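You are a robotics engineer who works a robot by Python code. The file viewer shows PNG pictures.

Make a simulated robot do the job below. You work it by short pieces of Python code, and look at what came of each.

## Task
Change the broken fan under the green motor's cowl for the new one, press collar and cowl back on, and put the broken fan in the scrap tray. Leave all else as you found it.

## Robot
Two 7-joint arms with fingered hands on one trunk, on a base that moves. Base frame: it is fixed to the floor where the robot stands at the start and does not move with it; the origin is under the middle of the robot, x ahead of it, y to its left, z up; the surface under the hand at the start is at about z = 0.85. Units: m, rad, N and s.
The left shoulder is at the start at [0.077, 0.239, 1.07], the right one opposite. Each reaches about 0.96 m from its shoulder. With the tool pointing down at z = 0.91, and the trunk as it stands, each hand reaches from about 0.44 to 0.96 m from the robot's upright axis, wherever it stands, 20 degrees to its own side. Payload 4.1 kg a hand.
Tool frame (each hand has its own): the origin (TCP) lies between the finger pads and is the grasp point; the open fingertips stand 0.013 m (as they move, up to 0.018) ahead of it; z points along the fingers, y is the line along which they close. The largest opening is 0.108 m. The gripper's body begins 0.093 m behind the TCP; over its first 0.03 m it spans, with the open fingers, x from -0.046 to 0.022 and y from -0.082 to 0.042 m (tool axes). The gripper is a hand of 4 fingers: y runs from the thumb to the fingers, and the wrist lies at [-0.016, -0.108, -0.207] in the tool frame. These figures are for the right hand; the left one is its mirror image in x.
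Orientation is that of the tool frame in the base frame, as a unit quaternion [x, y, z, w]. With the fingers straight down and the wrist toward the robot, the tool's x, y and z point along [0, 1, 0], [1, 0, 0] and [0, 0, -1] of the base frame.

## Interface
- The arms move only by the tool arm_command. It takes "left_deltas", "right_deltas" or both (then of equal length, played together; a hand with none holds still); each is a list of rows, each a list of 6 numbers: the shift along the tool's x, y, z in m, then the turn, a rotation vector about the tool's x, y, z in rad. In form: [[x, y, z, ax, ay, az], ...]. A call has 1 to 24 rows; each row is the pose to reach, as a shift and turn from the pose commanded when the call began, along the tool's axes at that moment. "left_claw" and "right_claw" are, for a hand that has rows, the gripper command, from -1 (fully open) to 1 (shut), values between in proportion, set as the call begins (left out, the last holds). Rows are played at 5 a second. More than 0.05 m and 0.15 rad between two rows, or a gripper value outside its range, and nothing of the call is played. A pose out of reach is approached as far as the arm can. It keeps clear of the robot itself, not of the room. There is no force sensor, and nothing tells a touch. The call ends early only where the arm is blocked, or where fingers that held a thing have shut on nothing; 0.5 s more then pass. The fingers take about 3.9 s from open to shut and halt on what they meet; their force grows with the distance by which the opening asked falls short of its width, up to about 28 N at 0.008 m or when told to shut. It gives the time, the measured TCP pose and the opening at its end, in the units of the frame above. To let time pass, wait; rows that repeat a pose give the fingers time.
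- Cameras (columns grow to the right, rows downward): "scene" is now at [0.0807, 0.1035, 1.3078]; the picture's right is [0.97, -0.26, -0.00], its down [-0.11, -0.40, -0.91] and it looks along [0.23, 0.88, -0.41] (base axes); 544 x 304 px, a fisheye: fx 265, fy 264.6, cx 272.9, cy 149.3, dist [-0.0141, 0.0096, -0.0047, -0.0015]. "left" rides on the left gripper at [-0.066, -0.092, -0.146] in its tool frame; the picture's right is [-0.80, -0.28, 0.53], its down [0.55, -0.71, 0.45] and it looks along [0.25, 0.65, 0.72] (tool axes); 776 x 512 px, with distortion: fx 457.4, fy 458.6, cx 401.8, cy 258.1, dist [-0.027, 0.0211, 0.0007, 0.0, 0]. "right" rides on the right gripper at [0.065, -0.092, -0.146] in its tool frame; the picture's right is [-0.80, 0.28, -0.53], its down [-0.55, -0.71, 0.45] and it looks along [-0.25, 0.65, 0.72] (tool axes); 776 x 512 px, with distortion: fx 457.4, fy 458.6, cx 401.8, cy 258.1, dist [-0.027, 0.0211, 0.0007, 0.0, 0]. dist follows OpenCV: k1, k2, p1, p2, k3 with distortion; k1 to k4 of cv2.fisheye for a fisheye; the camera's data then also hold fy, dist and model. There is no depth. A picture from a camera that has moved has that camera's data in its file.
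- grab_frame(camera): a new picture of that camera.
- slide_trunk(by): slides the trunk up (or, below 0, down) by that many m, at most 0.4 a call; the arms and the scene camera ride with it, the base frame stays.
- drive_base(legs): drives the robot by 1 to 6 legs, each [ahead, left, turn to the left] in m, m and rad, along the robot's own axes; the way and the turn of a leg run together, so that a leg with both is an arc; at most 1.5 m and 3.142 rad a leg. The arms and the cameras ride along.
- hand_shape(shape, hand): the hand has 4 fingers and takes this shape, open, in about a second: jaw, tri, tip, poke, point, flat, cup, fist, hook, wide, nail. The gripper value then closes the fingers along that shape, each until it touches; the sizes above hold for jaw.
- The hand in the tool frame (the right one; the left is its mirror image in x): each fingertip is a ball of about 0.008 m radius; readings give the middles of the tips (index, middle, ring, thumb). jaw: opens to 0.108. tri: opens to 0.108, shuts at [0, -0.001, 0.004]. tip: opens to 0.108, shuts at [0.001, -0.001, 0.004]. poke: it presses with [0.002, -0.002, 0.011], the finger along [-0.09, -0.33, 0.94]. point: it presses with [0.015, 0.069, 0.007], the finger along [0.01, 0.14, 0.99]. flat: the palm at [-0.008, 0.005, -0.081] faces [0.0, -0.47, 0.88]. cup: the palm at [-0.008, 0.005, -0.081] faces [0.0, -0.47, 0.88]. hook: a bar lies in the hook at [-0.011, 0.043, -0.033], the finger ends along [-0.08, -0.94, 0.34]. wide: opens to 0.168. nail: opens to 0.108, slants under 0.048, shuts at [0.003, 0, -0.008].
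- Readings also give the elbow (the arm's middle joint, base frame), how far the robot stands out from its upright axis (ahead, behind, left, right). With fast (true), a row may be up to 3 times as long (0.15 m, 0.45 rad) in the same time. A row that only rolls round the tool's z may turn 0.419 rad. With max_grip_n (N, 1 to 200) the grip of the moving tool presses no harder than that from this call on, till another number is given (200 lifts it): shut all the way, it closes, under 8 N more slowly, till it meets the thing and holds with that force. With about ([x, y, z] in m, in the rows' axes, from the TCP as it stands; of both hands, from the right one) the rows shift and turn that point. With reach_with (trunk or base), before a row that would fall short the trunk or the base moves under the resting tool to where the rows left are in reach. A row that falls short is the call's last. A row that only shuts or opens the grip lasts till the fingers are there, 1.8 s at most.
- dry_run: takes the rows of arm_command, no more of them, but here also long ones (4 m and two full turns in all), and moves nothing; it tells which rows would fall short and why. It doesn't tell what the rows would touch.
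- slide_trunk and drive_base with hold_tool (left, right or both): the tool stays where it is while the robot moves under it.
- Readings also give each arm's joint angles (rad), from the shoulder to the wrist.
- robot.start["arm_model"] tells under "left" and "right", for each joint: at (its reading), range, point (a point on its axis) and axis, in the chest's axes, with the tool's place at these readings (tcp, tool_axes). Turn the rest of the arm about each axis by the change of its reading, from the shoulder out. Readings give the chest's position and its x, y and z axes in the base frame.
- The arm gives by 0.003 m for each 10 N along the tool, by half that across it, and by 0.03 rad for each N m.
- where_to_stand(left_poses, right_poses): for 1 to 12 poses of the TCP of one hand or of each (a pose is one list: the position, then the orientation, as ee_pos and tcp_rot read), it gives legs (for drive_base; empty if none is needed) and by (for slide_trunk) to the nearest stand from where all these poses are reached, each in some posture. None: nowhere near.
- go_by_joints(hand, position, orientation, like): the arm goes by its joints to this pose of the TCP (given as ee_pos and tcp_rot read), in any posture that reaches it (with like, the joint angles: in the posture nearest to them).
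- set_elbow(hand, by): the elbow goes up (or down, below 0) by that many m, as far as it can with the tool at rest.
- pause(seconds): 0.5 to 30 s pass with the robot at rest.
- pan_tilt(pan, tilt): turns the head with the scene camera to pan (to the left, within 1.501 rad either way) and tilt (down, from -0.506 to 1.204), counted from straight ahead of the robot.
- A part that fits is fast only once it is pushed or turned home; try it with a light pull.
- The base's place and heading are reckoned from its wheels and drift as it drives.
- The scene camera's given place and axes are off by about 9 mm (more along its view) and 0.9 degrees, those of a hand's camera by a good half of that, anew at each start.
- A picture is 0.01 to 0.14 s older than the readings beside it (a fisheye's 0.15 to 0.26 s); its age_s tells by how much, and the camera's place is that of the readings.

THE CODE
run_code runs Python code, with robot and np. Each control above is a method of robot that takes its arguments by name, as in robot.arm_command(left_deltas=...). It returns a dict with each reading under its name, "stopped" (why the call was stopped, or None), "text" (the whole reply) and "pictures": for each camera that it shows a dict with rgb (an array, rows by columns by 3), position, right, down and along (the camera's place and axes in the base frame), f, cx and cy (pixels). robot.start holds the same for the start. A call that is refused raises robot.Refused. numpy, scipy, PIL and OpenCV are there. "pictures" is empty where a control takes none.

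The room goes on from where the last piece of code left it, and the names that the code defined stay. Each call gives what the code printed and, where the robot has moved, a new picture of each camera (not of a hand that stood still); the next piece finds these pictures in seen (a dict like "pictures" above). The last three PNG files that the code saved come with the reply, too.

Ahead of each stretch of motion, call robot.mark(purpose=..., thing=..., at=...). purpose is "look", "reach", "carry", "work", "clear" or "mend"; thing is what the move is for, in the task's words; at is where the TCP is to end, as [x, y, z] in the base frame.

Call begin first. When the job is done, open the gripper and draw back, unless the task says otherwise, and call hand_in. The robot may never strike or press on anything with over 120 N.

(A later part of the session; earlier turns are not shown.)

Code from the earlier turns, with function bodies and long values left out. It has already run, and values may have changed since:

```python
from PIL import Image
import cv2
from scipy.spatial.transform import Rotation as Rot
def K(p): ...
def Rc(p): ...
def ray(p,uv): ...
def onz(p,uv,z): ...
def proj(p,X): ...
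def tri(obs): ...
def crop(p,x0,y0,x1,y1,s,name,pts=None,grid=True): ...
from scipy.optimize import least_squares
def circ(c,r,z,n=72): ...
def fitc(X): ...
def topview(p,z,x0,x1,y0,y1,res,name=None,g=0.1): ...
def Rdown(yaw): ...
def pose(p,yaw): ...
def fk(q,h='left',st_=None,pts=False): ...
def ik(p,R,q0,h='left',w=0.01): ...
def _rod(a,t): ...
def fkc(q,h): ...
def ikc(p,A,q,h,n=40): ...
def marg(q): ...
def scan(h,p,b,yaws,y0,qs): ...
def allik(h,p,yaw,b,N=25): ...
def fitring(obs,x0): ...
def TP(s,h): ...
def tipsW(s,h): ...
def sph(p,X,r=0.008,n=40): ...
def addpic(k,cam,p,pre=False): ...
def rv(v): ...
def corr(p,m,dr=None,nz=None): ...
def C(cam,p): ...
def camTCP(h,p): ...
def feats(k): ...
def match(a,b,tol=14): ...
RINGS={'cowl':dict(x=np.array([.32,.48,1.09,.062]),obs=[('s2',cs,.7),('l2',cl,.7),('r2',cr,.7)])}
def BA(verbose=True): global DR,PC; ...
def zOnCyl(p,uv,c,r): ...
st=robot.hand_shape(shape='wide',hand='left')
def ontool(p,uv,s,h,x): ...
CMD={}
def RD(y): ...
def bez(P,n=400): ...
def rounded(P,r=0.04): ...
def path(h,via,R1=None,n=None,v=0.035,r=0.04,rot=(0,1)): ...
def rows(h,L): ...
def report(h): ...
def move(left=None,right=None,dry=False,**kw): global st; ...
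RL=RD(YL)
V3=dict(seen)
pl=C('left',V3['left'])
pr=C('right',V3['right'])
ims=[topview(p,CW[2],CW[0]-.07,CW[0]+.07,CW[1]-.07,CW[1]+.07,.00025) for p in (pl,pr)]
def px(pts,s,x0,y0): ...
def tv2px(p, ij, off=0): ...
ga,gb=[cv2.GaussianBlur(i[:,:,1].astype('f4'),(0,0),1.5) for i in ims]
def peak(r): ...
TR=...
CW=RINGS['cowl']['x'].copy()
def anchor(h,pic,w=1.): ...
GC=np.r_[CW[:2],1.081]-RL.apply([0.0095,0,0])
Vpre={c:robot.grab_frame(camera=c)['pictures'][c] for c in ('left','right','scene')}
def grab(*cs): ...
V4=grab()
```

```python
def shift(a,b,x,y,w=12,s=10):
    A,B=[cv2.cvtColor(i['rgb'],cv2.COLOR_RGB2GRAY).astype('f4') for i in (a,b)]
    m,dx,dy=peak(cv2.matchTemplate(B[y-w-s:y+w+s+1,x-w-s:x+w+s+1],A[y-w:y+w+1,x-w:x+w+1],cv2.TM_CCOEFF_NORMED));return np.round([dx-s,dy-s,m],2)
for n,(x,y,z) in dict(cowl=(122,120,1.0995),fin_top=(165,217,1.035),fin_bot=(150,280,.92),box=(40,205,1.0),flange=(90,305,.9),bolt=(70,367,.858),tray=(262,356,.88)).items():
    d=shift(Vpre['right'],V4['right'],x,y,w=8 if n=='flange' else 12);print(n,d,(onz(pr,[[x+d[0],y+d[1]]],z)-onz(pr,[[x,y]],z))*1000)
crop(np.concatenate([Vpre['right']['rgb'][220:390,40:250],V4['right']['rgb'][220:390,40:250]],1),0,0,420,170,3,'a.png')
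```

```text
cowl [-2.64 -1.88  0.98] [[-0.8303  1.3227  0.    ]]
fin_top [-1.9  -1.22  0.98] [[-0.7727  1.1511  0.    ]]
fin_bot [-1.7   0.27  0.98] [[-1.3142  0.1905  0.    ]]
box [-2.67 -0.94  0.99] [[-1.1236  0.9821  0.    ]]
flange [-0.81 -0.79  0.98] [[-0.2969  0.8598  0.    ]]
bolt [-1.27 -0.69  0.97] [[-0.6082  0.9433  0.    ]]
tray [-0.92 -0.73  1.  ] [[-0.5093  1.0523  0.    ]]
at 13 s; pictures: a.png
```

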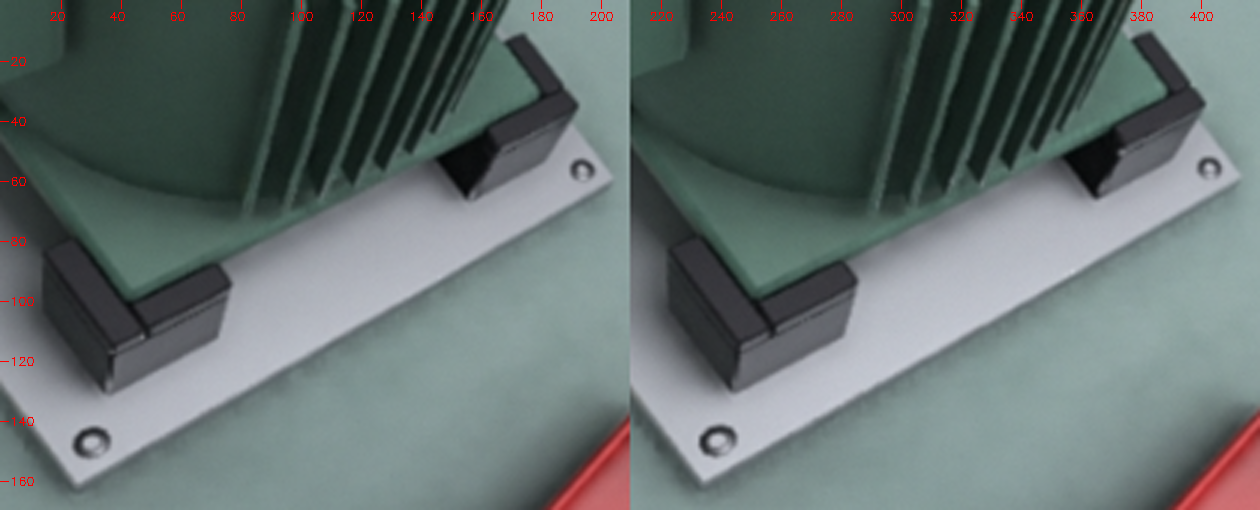

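```python
GC2=GC+RL.apply([0,0.005,0])+[0,0,0.002]
robot.mark(purpose="work",thing="green motor's cowl",at=(GC2+[0,0,.025]).tolist())
move([(GC2+[0,0,d],RL) for d in (0,.002,.005,.009,.014,.02,.025)])
V5=grab()
crop(np.concatenate([V4['right']['rgb'][0:260,0:320],V5['right']['rgb'][0:260,0:320]],1),0,0,640,260,2,'a.png')
crop(np.concatenate([V4['scene']['rgb'][70:270,190:310],V5['scene']['rgb'][70:270,190:310]],1),0,0,240,200,5,'b.png')
```

```text
t 14.7 stopped None chest [-0.1939, 0.2184, 1.0677]
left tcp [0.315  0.4638 1.1067] off [ 1.4 -0.6 -1.3] mm rot off [ 0.004 -0.003 -0.004] gap 0.1254 
  tips [[-0.0103, 0.0598, 0.004], [0.0096, 0.0592, 0.0055], [0.0281, 0.0582, 0.0008], [0.0106, -0.0813, -0.0072]] 
  q [-0.258, 2.351, 0.677, 2.122, 2.293, -0.766, 0.124]
at 15 s; pictures: scene, left, a.png, b.png
```

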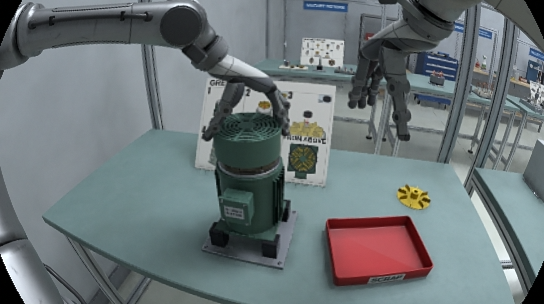

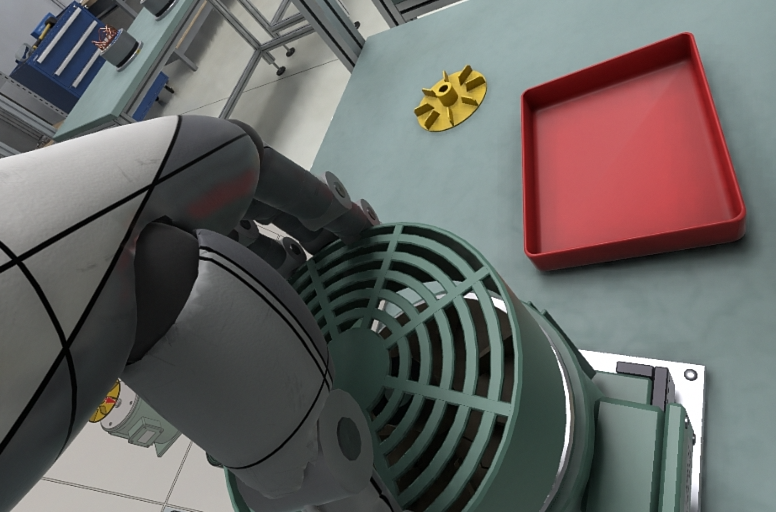

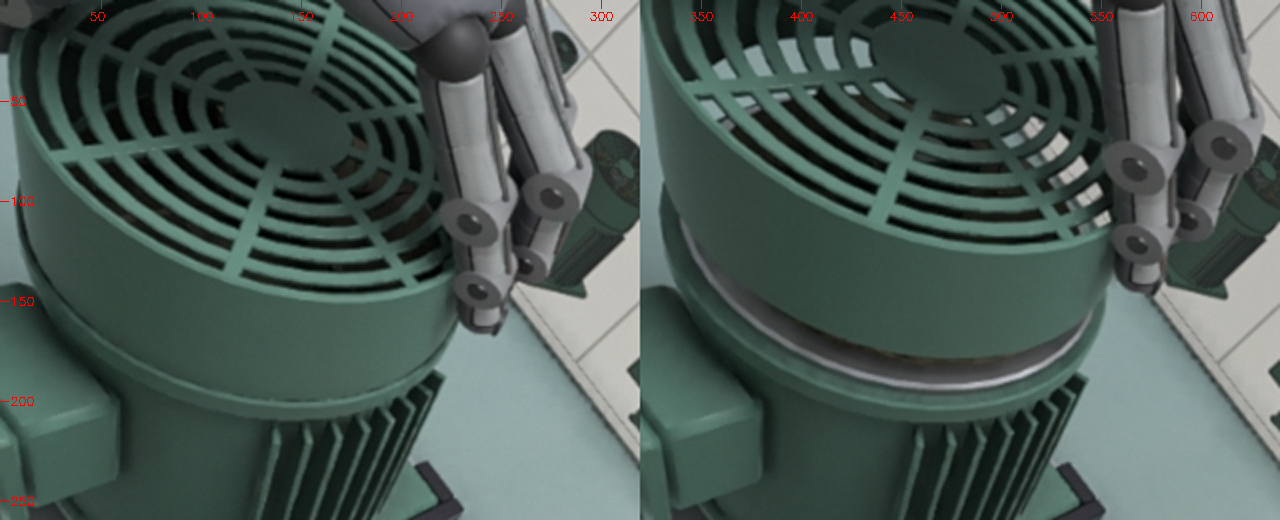

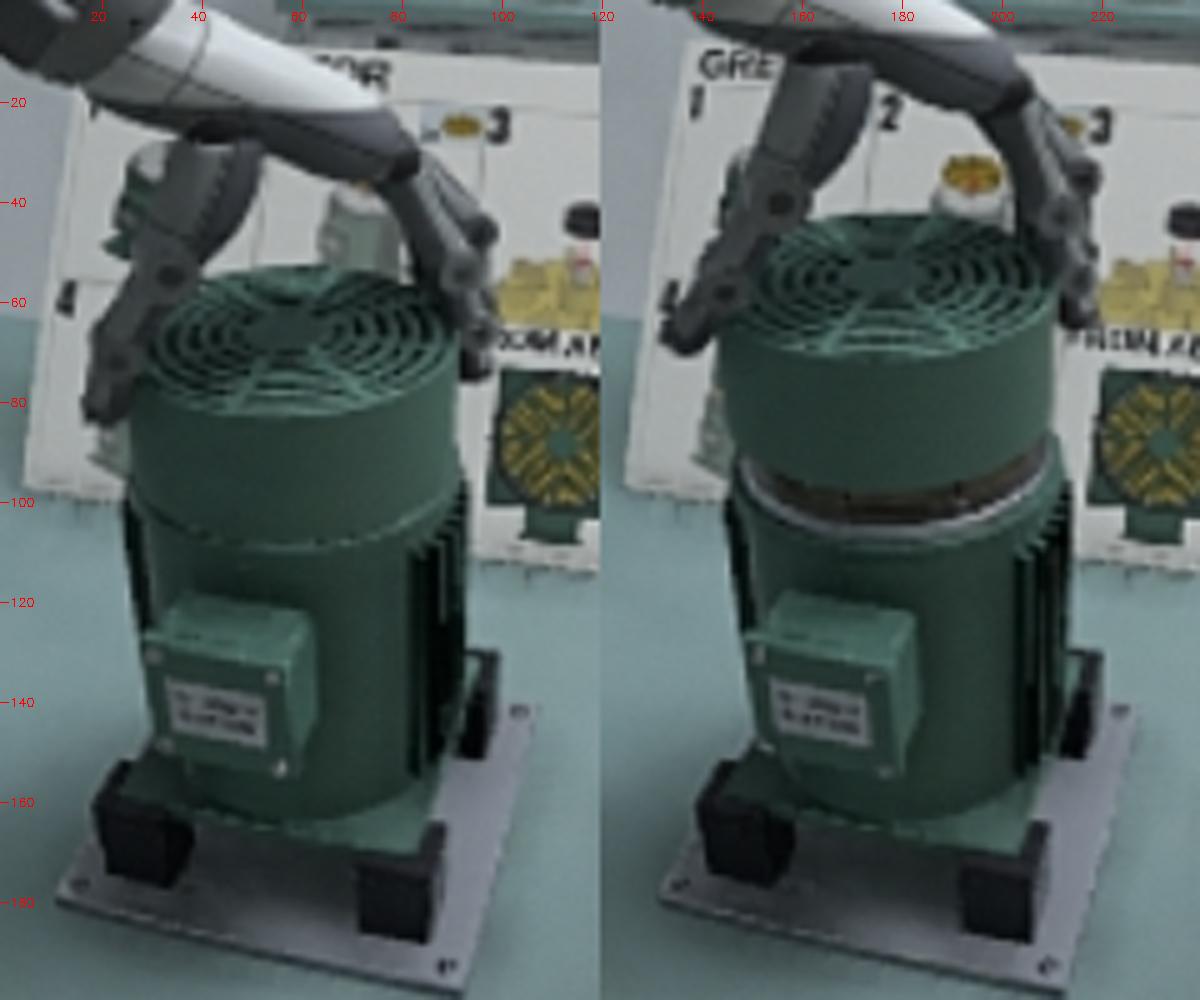

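```python
def planeview(p,T,R,half=.07,res=.00025):
    a=np.arange(half,-half,-res)[:int(round(2*half/res))];X,Y=np.meshgrid(a,a,indexing='ij');W=T+np.c_[X.ravel(),Y.ravel(),np.zeros(X.size)]@R.T
    c=(W-p['position'])@Rc(p);x=c[:,0]/c[:,2];y=c[:,1]/c[:,2];r2=x*x+y*y;d=p['dist']
    if p['model']=='fisheye':
        r=np.sqrt(r2)+1e-9;t=np.arctan(r);s=t*(1+d[0]*t**2+d[1]*t**4+d[2]*t**6+d[3]*t**8)/r;xd=x*s;yd=y*s
    else: s=1+d[0]*r2+d[1]*r2**2;xd=x*s+2*d[2]*x*y;yd=y*s+d[2]*(r2+2*y*y)
    return cv2.remap(p['rgb'],(xd*p['f']+p['cx']).reshape(X.shape).astype('f4'),(yd*p['fy']+p['cy']).reshape(X.shape).astype('f4'),cv2.INTER_CUBIC)
gb_=lambda i:cv2.GaussianBlur(np.minimum(i[:,:,1],150).astype('f4'),(0,0),1.5)
REFC={'left':gb_(planeview(PC['l3'],CW[:3],np.eye(3))),'right':gb_(planeview(PC['r3'],CW[:3],np.eye(3)))}
GP=[(r*np.cos(a),r*np.sin(a)) for r in (.022,.036,.052) for a in np.radians(12+45*np.arange(8))]
def cowlpose(views,T,R=np.eye(3),th=.8,S=(14,8,5),save=None):
    T=np.array(T,float)
    for s in S:
        obs=[]
        for cam,p in views:
            G=gb_(planeview(p,T,R))
            for gx,gy in GP:
                y=int((.07-gx)/.00025);x=int((.07-gy)/.00025);w=30
                m,dx,dy=peak(cv2.matchTemplate(G[y-w-s:y+w+s+1,x-w-s:x+w+s+1],REFC[cam][y-w:y+w+1,x-w:x+w+1],cv2.TM_CCOEFF_NORMED))
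                if m>th and not(cam=='left' and gx*.5+gy*.85>.012):
                    obs.append((p,np.array([.07-y*.00025,.07-x*.00025,0]),proj(p,T+R@[.07-(y+dy-s)*.00025,.07-(x+dx-s)*.00025,0])[0]))
        f=lambda x:np.concatenate([proj(p,T+x[:3]+rv(x[3:])@R@X)[0]-u for p,X,u in obs])
        so=least_squares(f,np.zeros(6),loss='soft_l1',f_scale=.4,x_scale=.01);T=T+so.x[:3];R=rv(so.x[3:])@R
    print('cowl n',len(obs),'res %.2f'%np.median(np.abs(so.fun)),T,'rot deg',np.degrees(cv2.Rodrigues(R)[0].ravel()).round(2),'bottom',T-R[:,2]*.054)
    if save:Image.fromarray(np.concatenate([planeview(p,T,R) for _,p in views],1)).save(save)
    return T,R
T4,R4=cowlpose([('left',C('left',V4['left']))],CW[:3])
T5,R5=cowlpose([('left',C('left',V5['left']))],CW[:3]+[0,0,.02],save='a.png')
cowlpose([('right',C('right',V5['right']))],T5,R5,save='b.png');
```

```text
cowl n 12 res 0.06 [0.3161 0.4749 1.099 ] rot deg [-0.01 -0.01  0.12] bottom [0.3161 0.4749 1.045 ]
cowl n 9 res 0.14 [0.3146 0.4743 1.1203] rot deg [ 1.19 -0.74 -0.35] bottom [0.3153 0.4754 1.0663]
cowl n 7 res 0.07 [0.3162 0.478  1.1189] rot deg [ 2.01 -1.05 -0.46] bottom [0.3172 0.4799 1.065 ]
at 15 s; pictures: a.png, b.png
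```

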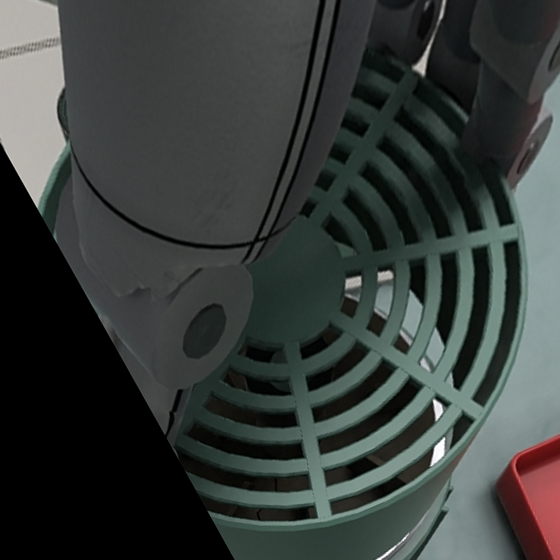

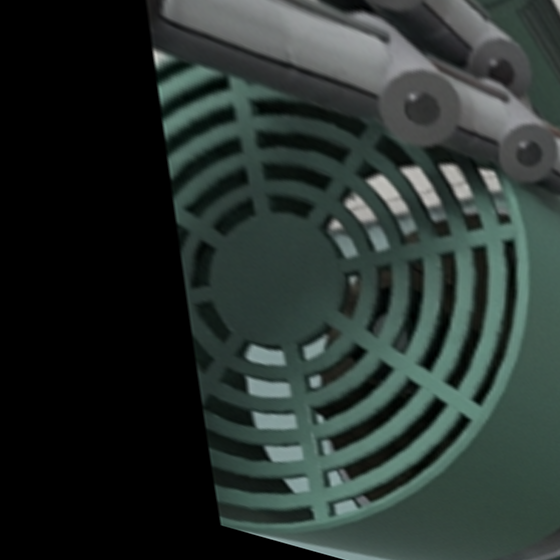

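```python
RLs=Rot.from_rotvec(np.radians([-1.3,0.8,0]))*RL
SP=np.array([0.30,0.71,0.8915])
L=path('left',[np.r_[GC2[:2],1.19],np.r_[SP[:2],1.19],SP+[0,0,.012]],RLs,n=20,r=[0.035,0.09],rot=(.2,.8))+[(SP+[0,0,d],RLs) for d in (.006,.002,0)]
print(np.round([p for p,_ in L],3))
d=robot.dry_run(left_deltas=rows('left',L))['text'];print(d)
if d.startswith('every row'):
    robot.mark(purpose="carry",thing="green motor's cowl",at=SP.tolist())
    move(L)
```

```text
[[0.314 0.464 1.112]
 [0.314 0.464 1.124]
 [0.314 0.464 1.145]
 [0.313 0.468 1.174]
 [0.312 0.498 1.19 ]
 [0.31  0.534 1.19 ]
 [0.308 0.57  1.19 ]
 [0.306 0.606 1.19 ]
 [0.304 0.643 1.188]
 [0.302 0.677 1.176]
 [0.301 0.7   1.149]
 [0.3   0.709 1.115]
 [0.3   0.71  1.078]
 [0.3   0.71  1.042]
 [0.3   0.71  1.006]
 [0.3   0.71  0.969]
 [0.3   0.71  0.941]
 [0.3   0.71  0.92 ]
 [0.3   0.71  0.908]
 [0.3   0.71  0.904]
 [0.3   0.71  0.898]
 [0.3   0.71  0.894]
 [0.3   0.71  0.892]]
every row is in reach
left fingertips at the last pose, as now bent (base frame): [[0.34, 0.664, 0.887], [0.353, 0.679, 0.886], [0.363, 0.695, 0.889], [0.245, 0.77, 0.897]]
t 20.5 stopped None chest [-0.1945, 0.2186, 1.0696]
left tcp [0.2989 0.7103 0.8907] off [-1.1  0.3 -0.8] mm rot off [ 0.002 -0.004 -0.003] gap 0.1248 
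  tips [[-0.0096, 0.0606, 0.0041], [0.0096, 0.0592, 0.0055], [0.027, 0.0583, 0.0017], [0.0105, -0.0793, -0.0065]] 
  q [-0.435, 1.852, 0.339, 1.979, 2.103, -0.78, -0.478]
at 21 s; pictures: scene, left
```

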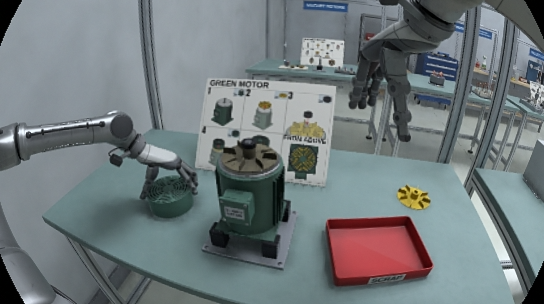

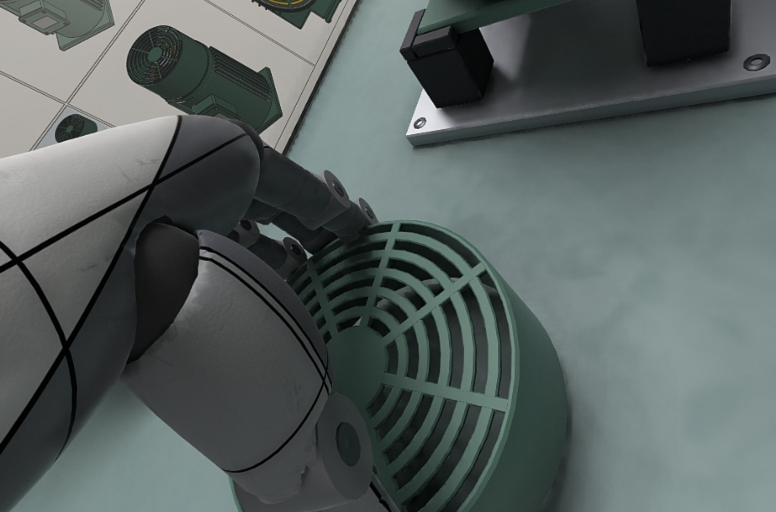

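```python
V6=grab();ST6=st
T6,R6=cowlpose([('left',C('left',V6['left']))],T5+(SP-(GC2+[0,0,.025]))+[-.001,.001,0.001])
crop(V6['right'],10,30,250,220,5,'a.png')
crop(V6['scene'],210,125,290,190,12,'b.png')
```

```text
cowl n 11 res 0.11 [0.3034 0.7216 0.9042] rot deg [-0.61  1.   -0.06] bottom [0.3024 0.721  0.8502]
at 21 s; pictures: a.png, b.png
```

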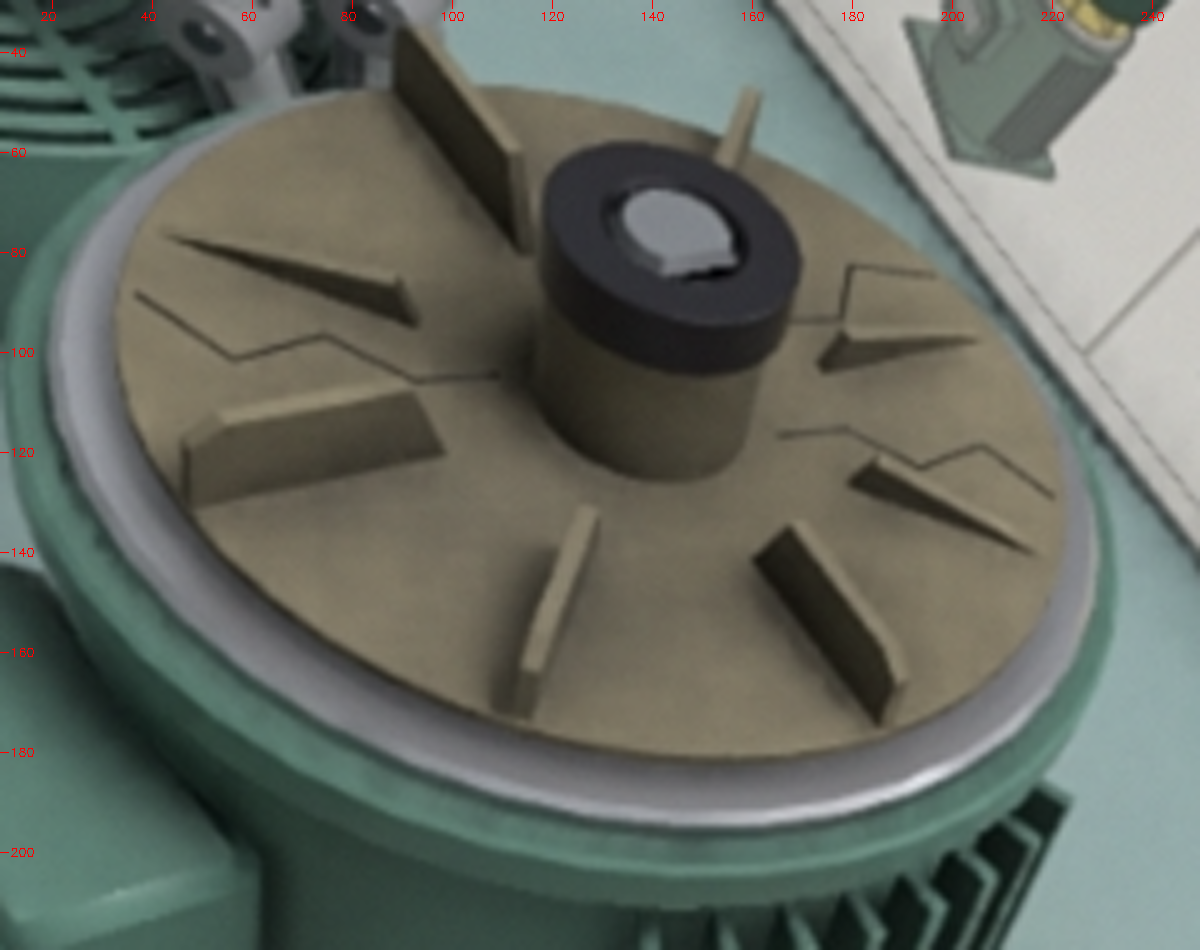

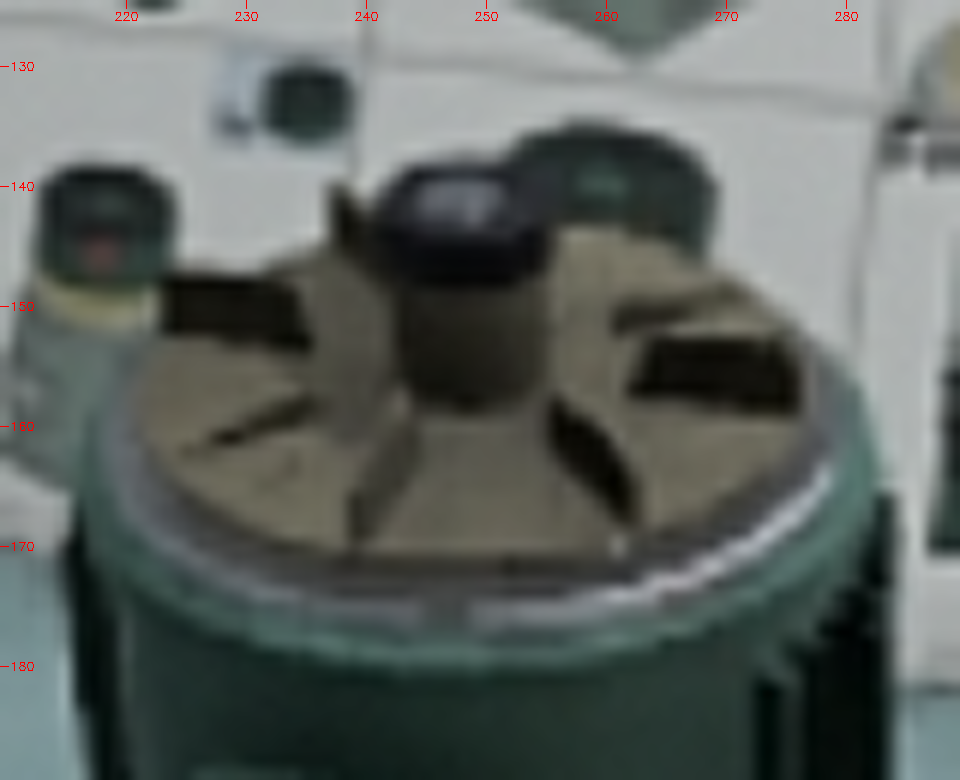

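```python
p6=C('right',V6['right']);s6=C('scene',V6['scene'])
print(shift(V3['right'],V6['right'],70,367),shift(V3['right'],V6['right'],40,205),V6['right']['position'],V3['right']['position'])
print(tri([(p6,px([672,230],5,10,30)),(s6,px([463,203],12,210,125))]))
ct=px([[543,200],[570,155],[630,141],[710,160],[775,205],[801,262],[780,308],[720,326],[640,312],[570,262]],5,10,30)
fd=px([[117,310],[150,200],[260,115],[470,86],[640,112],[860,205],[1010,350],[1066,500],[1020,640],[890,730],[720,757],[500,722],[300,615],[160,455]],5,10,30)
for z in (1.085,1.088,1.091):print(z,fitc(onz(p6,ct,z)),fitc(onz(PC['r3'],ct,z)))
for z in (1.055,1.058,1.061):print(z,fitc(onz(p6,fd,z)),fitc(onz(PC['r3'],fd,z)))
l3=PC['l3'];l4=C('left',V4['left'])
X,res=tri([(PC['r0'],px([543,452],7,135,378)),(l3,[447.5,96])]);print('new hub',X,res)
a=planeview(p6,np.array([.316,.475,1.088]),np.eye(3),.02,.00008)
b=planeview(PC['r0'],X,np.eye(3),.02,.00008)
a2=planeview(p6,np.array([.316,.475,1.059]),np.eye(3),.0625,.00025)
b2=planeview(PC['r0'],X-[0,0,.018],np.eye(3),.0625,.00025)
Image.fromarray(np.concatenate([np.concatenate([a,b],1),np.concatenate([a2,b2],1)],0)).save('a.png')
crop(l3,405,60,505,150,9,'b.png')
```

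```text
[0.01 0.24 0.99] [0.14 0.1  0.98] [0.1967 0.2618 1.3265] [0.1965 0.2617 1.3277]
(array([0.3156, 0.4763, 1.0892]), [array([-0.1, -0.6]), array([0.1, 0.1])])
1.085 (array([0.3178, 0.4791]), np.float64(0.014276469161370356), np.float64(0.0001796179984481914)) (array([0.3182, 0.48  ]), np.float64(0.014334275122659057), np.float64(0.00018102371447423787))
1.088 (array([0.3163, 0.4764]), np.float64(0.014096866515004497), np.float64(0.00017735834534385274)) (array([0.3168, 0.4773]), np.float64(0.014154644777357962), np.float64(0.00017875521104018837))
1.091 (array([0.3149, 0.4737]), np.float64(0.013917263868618565), np.float64(0.00017509869223952682)) (array([0.3154, 0.4746]), np.float64(0.013975014432041029), np.float64(0.00017648670760614358))
1.055 (array([0.3168, 0.4773]), np.float64(0.0544138435352367), np.float64(0.00042579323560014616)) (array([0.3172, 0.478 ]), np.float64(0.054609225730010515), np.float64(0.0004249449437989665))
1.058 (array([0.3155, 0.4749]), np.float64(0.05380579419885896), np.float64(0.0004210351946767429)) (array([0.3159, 0.4756]), np.float64(0.05400109663973174), np.float64(0.0004202127510487678))
1.061 (array([0.3143, 0.4725]), np.float64(0.053197744862483666), np.float64(0.0004162771537533424)) (array([0.3147, 0.4732]), np.float64(0.05339296754945061), np.float64(0.00041548055829859163))
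new hub [0.6138 0.1005 0.8742] [array([0.2, 0.7]), array([-0.4,  0.3])]
at 21 s; pictures: a.png, b.png
```

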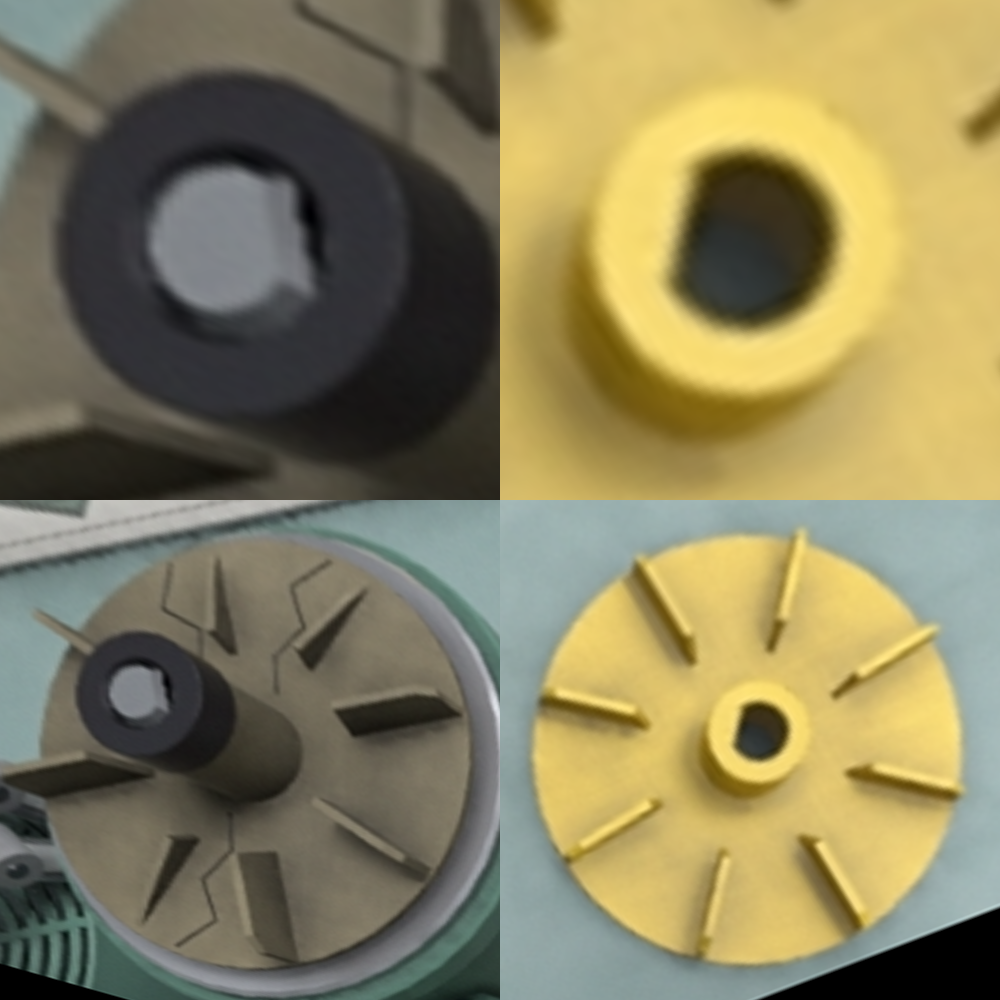

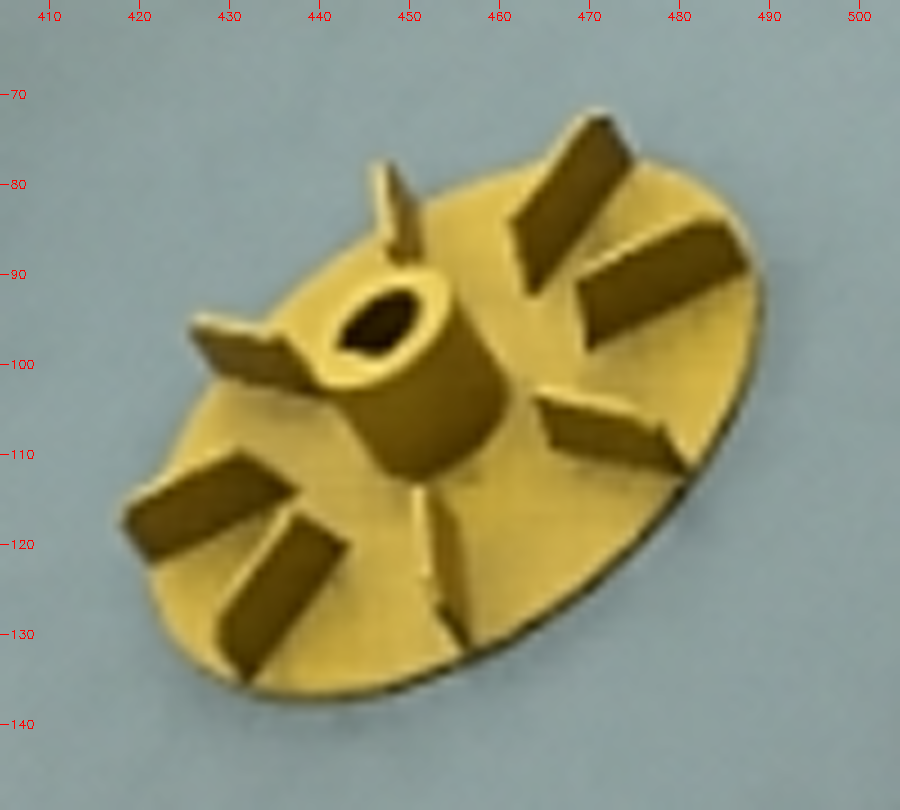

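```python
up=SP+RL.apply([0,-.004,0])+[0,0,.06]
robot.mark(purpose="clear",thing="green motor's cowl",at=up.tolist())
move([(SP+RL.apply([0,-.002,0]),RLs)],left_claw=-0.9)
move(path('left',[up],RL,n=4))
V7=grab('left');T7,R7=cowlpose([('left',C('left',V7['left']))],T6)
AX=np.array([0.316,0.4755])
robot.mark(purpose="reach",thing="collar",at=[0.316,0.4755,1.088])
st=robot.hand_shape(shape='tri',hand='left');report('left')
L=path('left',[np.r_[up[:2],1.16],np.r_[AX,1.16],np.r_[AX,1.122]],RL,n=16,r=[.11,.04])
print(np.round([p for p,_ in L],3))
move(L,left_claw=0.1)
```

```text
t 21.2 stopped None chest [-0.1943, 0.2185, 1.0696]
left tcp [0.2973 0.7114 0.8906] off [-1.2  0.1 -0.9] mm rot off [ 0.003 -0.001 -0.002] gap 0.1276 
  tips [[-0.0101, 0.0654, 0.0019], [0.0101, 0.0631, 0.0035], [0.0283, 0.0595, 0.0013], [0.0097, -0.0811, -0.0077]] 
  q [-0.44, 1.833, 0.358, 1.981, 2.086, -0.799, -0.469]
t 23.4 stopped None chest [-0.1944, 0.2183, 1.0696]
left tcp [0.2964 0.7132 0.9519] off [-0.5  0.6  0.4] mm rot off [-0.001  0.002 -0.001] gap 0.16 
  tips [[-0.0079, 0.0874, -0.0152], [0.0095, 0.0888, -0.0154], [0.0279, 0.0879, -0.0184], [0.0107, -0.0878, -0.0152]] 
  q [-0.408, 1.765, 0.538, 1.977, 2.032, -1.007, -0.374]
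Traceback (most recent call last):
  File "code30", line 6, in <module>
    V7=grab('left');T7,R7=cowlpose([('left',C('left',V7['left']))],T6)
                          ~~~~~~~~^^^^^^^^^^^^^^^^^^^^^^^^^^^^^^^^^^^^
  File "code26", line 24, in cowlpose
    so=least_squares(f,np.zeros(6),loss='soft_l1',f_scale=.4,x_scale=.01);T=T+so.x[:3];R=rv(so.x[3:])@R
  File "code26", line 23, in <lambda>
    f=lambda x:np.concatenate([proj(p,T+x[:3]+rv(x[3:])@R@X)[0]-u for p,X,u in obs])
               ~~~~~~~~~~~~~~^^^^^^^^^^^^^^^^^^^^^^^^^^^^^^^^^^^^^^^^^^^^^^^^^^^^^^^
ValueError: need at least one array to concatenate
at 23 s; pictures: scene, left
```

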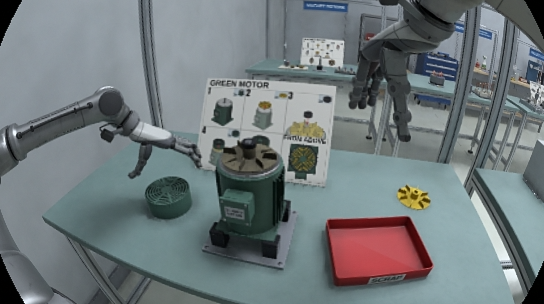

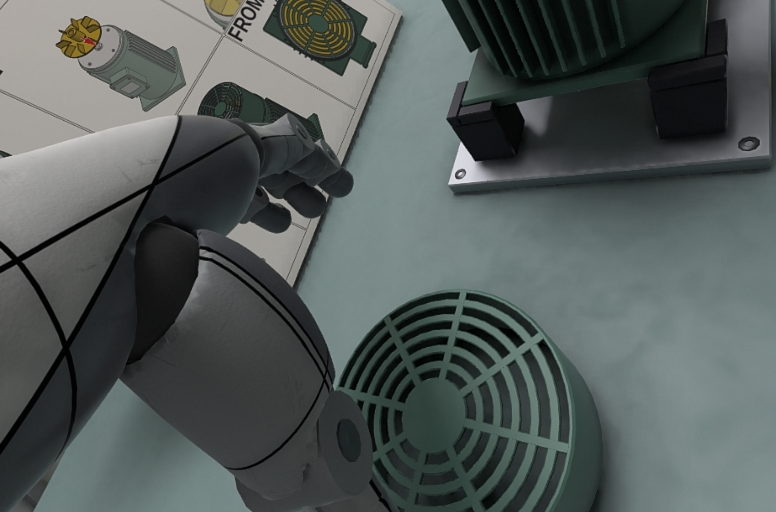

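```python
p7=C('left',V7['left']);g0=onz(p7,[[435,413]],.9045)[0];print(g0)
try: T7,R7=cowlpose([('left',p7)],g0,th=.7,save='a.png')
except Exception as e: print(e)
AX=np.array([0.316,0.4755])
robot.mark(purpose="reach",thing="collar",at=[0.316,0.4755,1.088])
st=robot.hand_shape(shape='tri',hand='left');report('left')
L=path('left',[np.r_[up[:2],1.16],np.r_[AX,1.16],np.r_[AX,1.122]],RL,n=16,r=[.11,.04])
move(L,left_claw=0.1)
```

```text
[0.2957 0.7268 0.9045]
cowl n 14 res 0.06 [0.2991 0.7271 0.8999] rot deg [ 0.32 -0.1   0.21] bottom [0.2992 0.7274 0.8459]
left tcp [0.2964 0.7134 0.9518] off [-0.5  0.8  0.3] mm rot off [-0.001  0.002 -0.001] gap 0.107 
  tips [[-0.0096, 0.0625, 0.0032], [0.0097, 0.0624, 0.0033], [0.0286, -0.0075, -0.0555], [0.0083, -0.0628, 0.002]] 
  q [-0.408, 1.763, 0.538, 1.977, 2.032, -1.007, -0.374]
t 27.9 stopped None chest [-0.1941, 0.2183, 1.0673]
left tcp [0.3144 0.4754 1.1208] off [-1.6 -0.1 -1.2] mm rot off [-0.001  0.002 -0.001] gap 0.0479 
  tips [[-0.0095, 0.0323, 0.0051], [0.01, 0.032, 0.0045], [0.0272, -0.0066, -0.0604], [0.0033, -0.0321, 0.0027]] 
  q [-0.314, 2.3, 0.775, 2.077, 2.276, -0.86, 0.12]
at 28 s; pictures: scene, left, a.png
```

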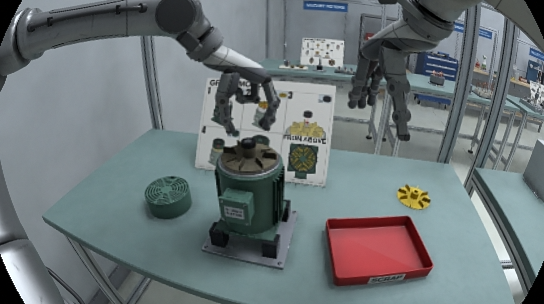

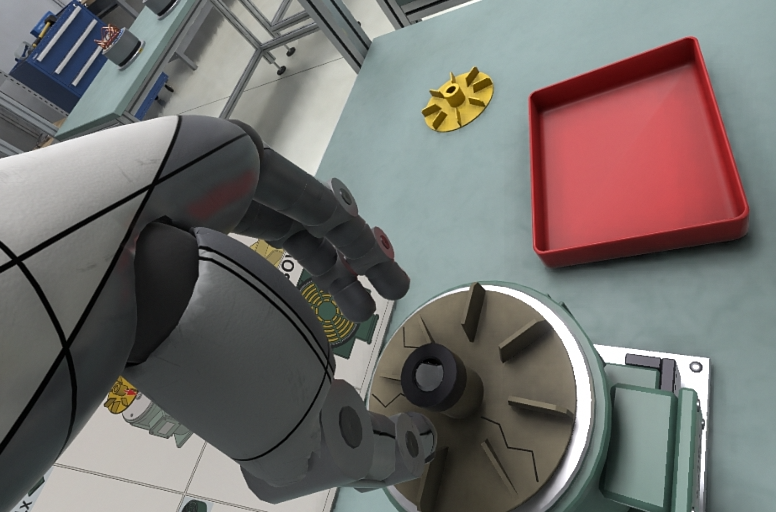

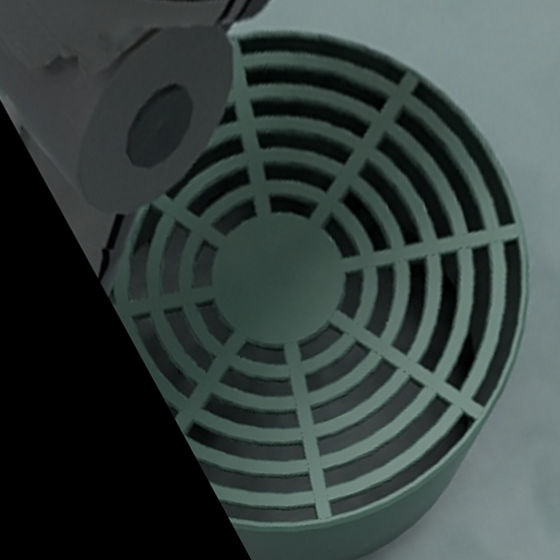

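```python
V8=grab();ST8=st
l8=C('left',V8['left']);r8=C('right',V8['right'])
t,R=camTCP('left',V8['left']);print(t)
tw=t+R.apply(np.array(st['left_fingertips']))[[0,1,3]]
crop(l8,320,250,540,470,5,'a.png',np.concatenate([proj(l8,circ(AX,.014,1.0885))]+[sph(l8,X) for X in tw]))
crop(r8,40,0,260,200,5,'b.png',np.concatenate([proj(r8,circ(AX,.014,1.0885))]+[sph(r8,X) for X in tw]))
```

```text
[0.3149 0.4747 1.1209]
at 28 s; pictures: a.png, b.png
```

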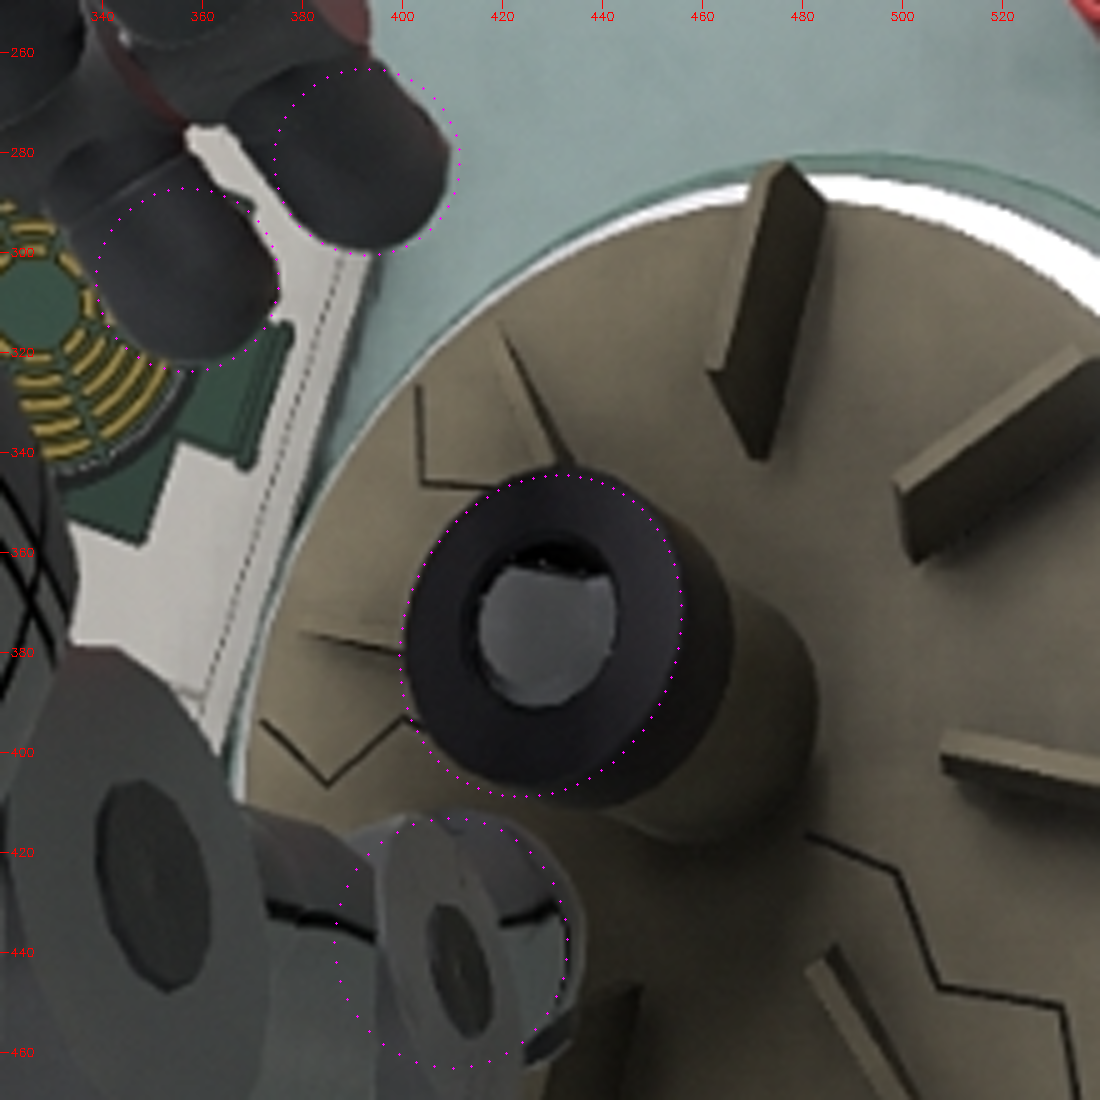

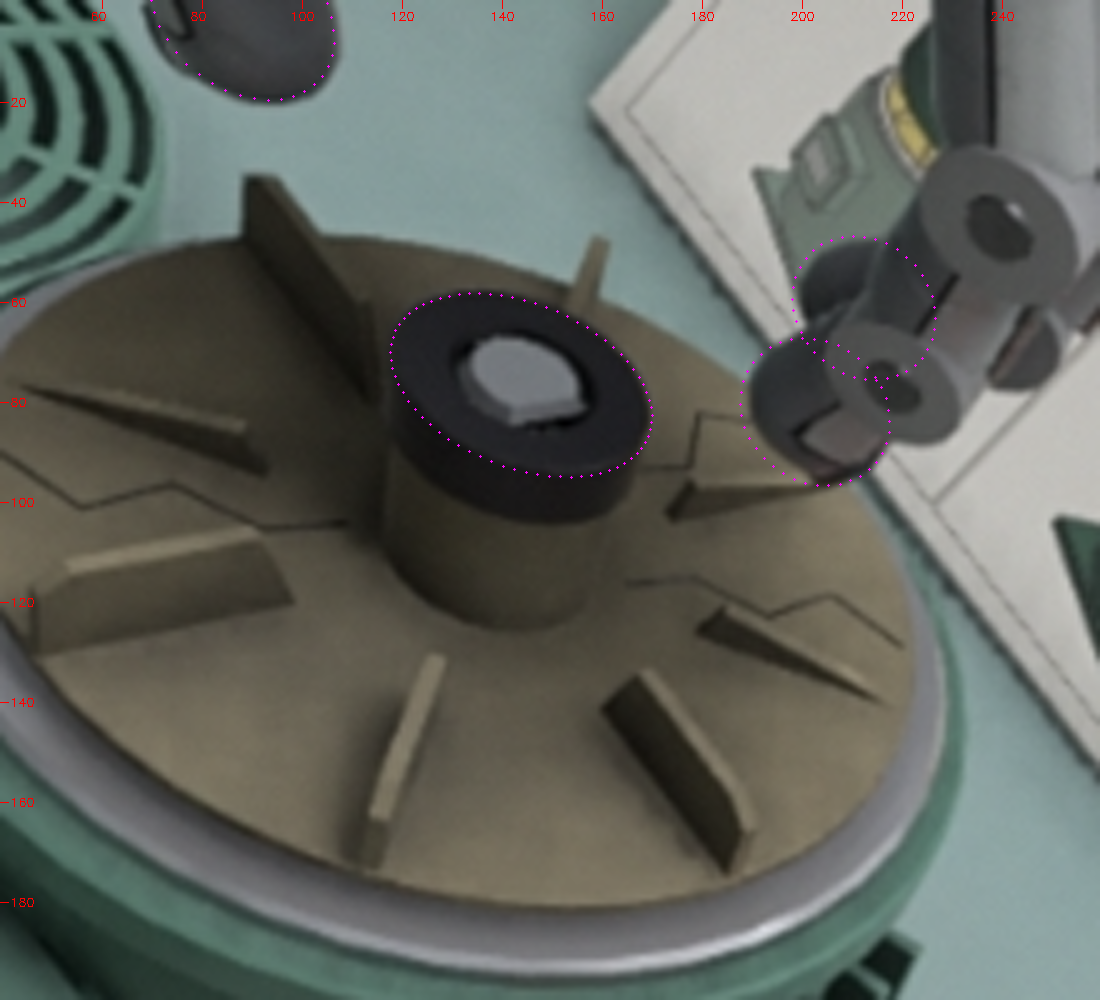

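```python
print('collar bottom',zOnCyl(r8,px([[555,523]],5,40,0),AX,.014),'hub base',zOnCyl(r8,px([[510,630]],5,40,0),AX,.0125))
print('blade inner top',tri([(l8,px([897,487],5,320,250)),(r8,px([437,657],5,40,0))]),tri([(l8,px([712,372],5,320,250)),(r8,px([645,673],5,40,0))]))
print('blade inner foot',tri([(l8,px([762,460],5,320,250)),(r8,px([603,708],5,40,0))]))
AX=np.array([0.3162,0.4749])
GK=np.r_[AX,1.0882]-RL.apply([.0005,.001,0])+[.001,.0004,.0008]
robot.mark(purpose="reach",thing="collar",at=GK.tolist())
move(path('left',[GK],n=4),left_claw=0.25)
V9=grab();print(camTCP('left',V9['left'])[0])
l9=C('left',V9['left']);r9=C('right',V9['right'])
crop(l9,300,250,500,450,5,'a.png',proj(l9,circ(AX,.014,1.0885)))
crop(r9,40,0,260,200,5,'b.png',proj(r9,circ(AX,.014,1.0885)))
```

```text
collar bottom [1.0804] hub base [1.058]
blade inner top (array([0.2987, 0.45  , 1.0713]), [array([-0.2, -0. ]), array([-0.1,  0.1])]) (array([0.3214, 0.4455, 1.071 ]), [array([-0.1, -0. ]), array([-0.,  0.])])
blade inner foot (array([0.3199, 0.4498, 1.0583]), [array([-0.2, -0.1]), array([-0.1,  0.1])])
t 29.1 stopped None chest [-0.1941, 0.2183, 1.0673]
left tcp [0.3169 0.4749 1.0876] off [ 0.8 -0.7 -1.4] mm rot off [-0.001  0.002 -0.001] gap 0.0406 
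  tips [[-0.0092, 0.0282, 0.0037], [0.0099, 0.0281, 0.0044], [0.0264, -0.0072, -0.06], [0.0021, -0.0288, 0.0034]] 
  q [-0.34, 2.293, 0.73, 2.147, 2.208, -0.773, 0.152]
[0.3148 0.4749 1.0869]
at 29 s; pictures: scene, left, a.png, b.png
```

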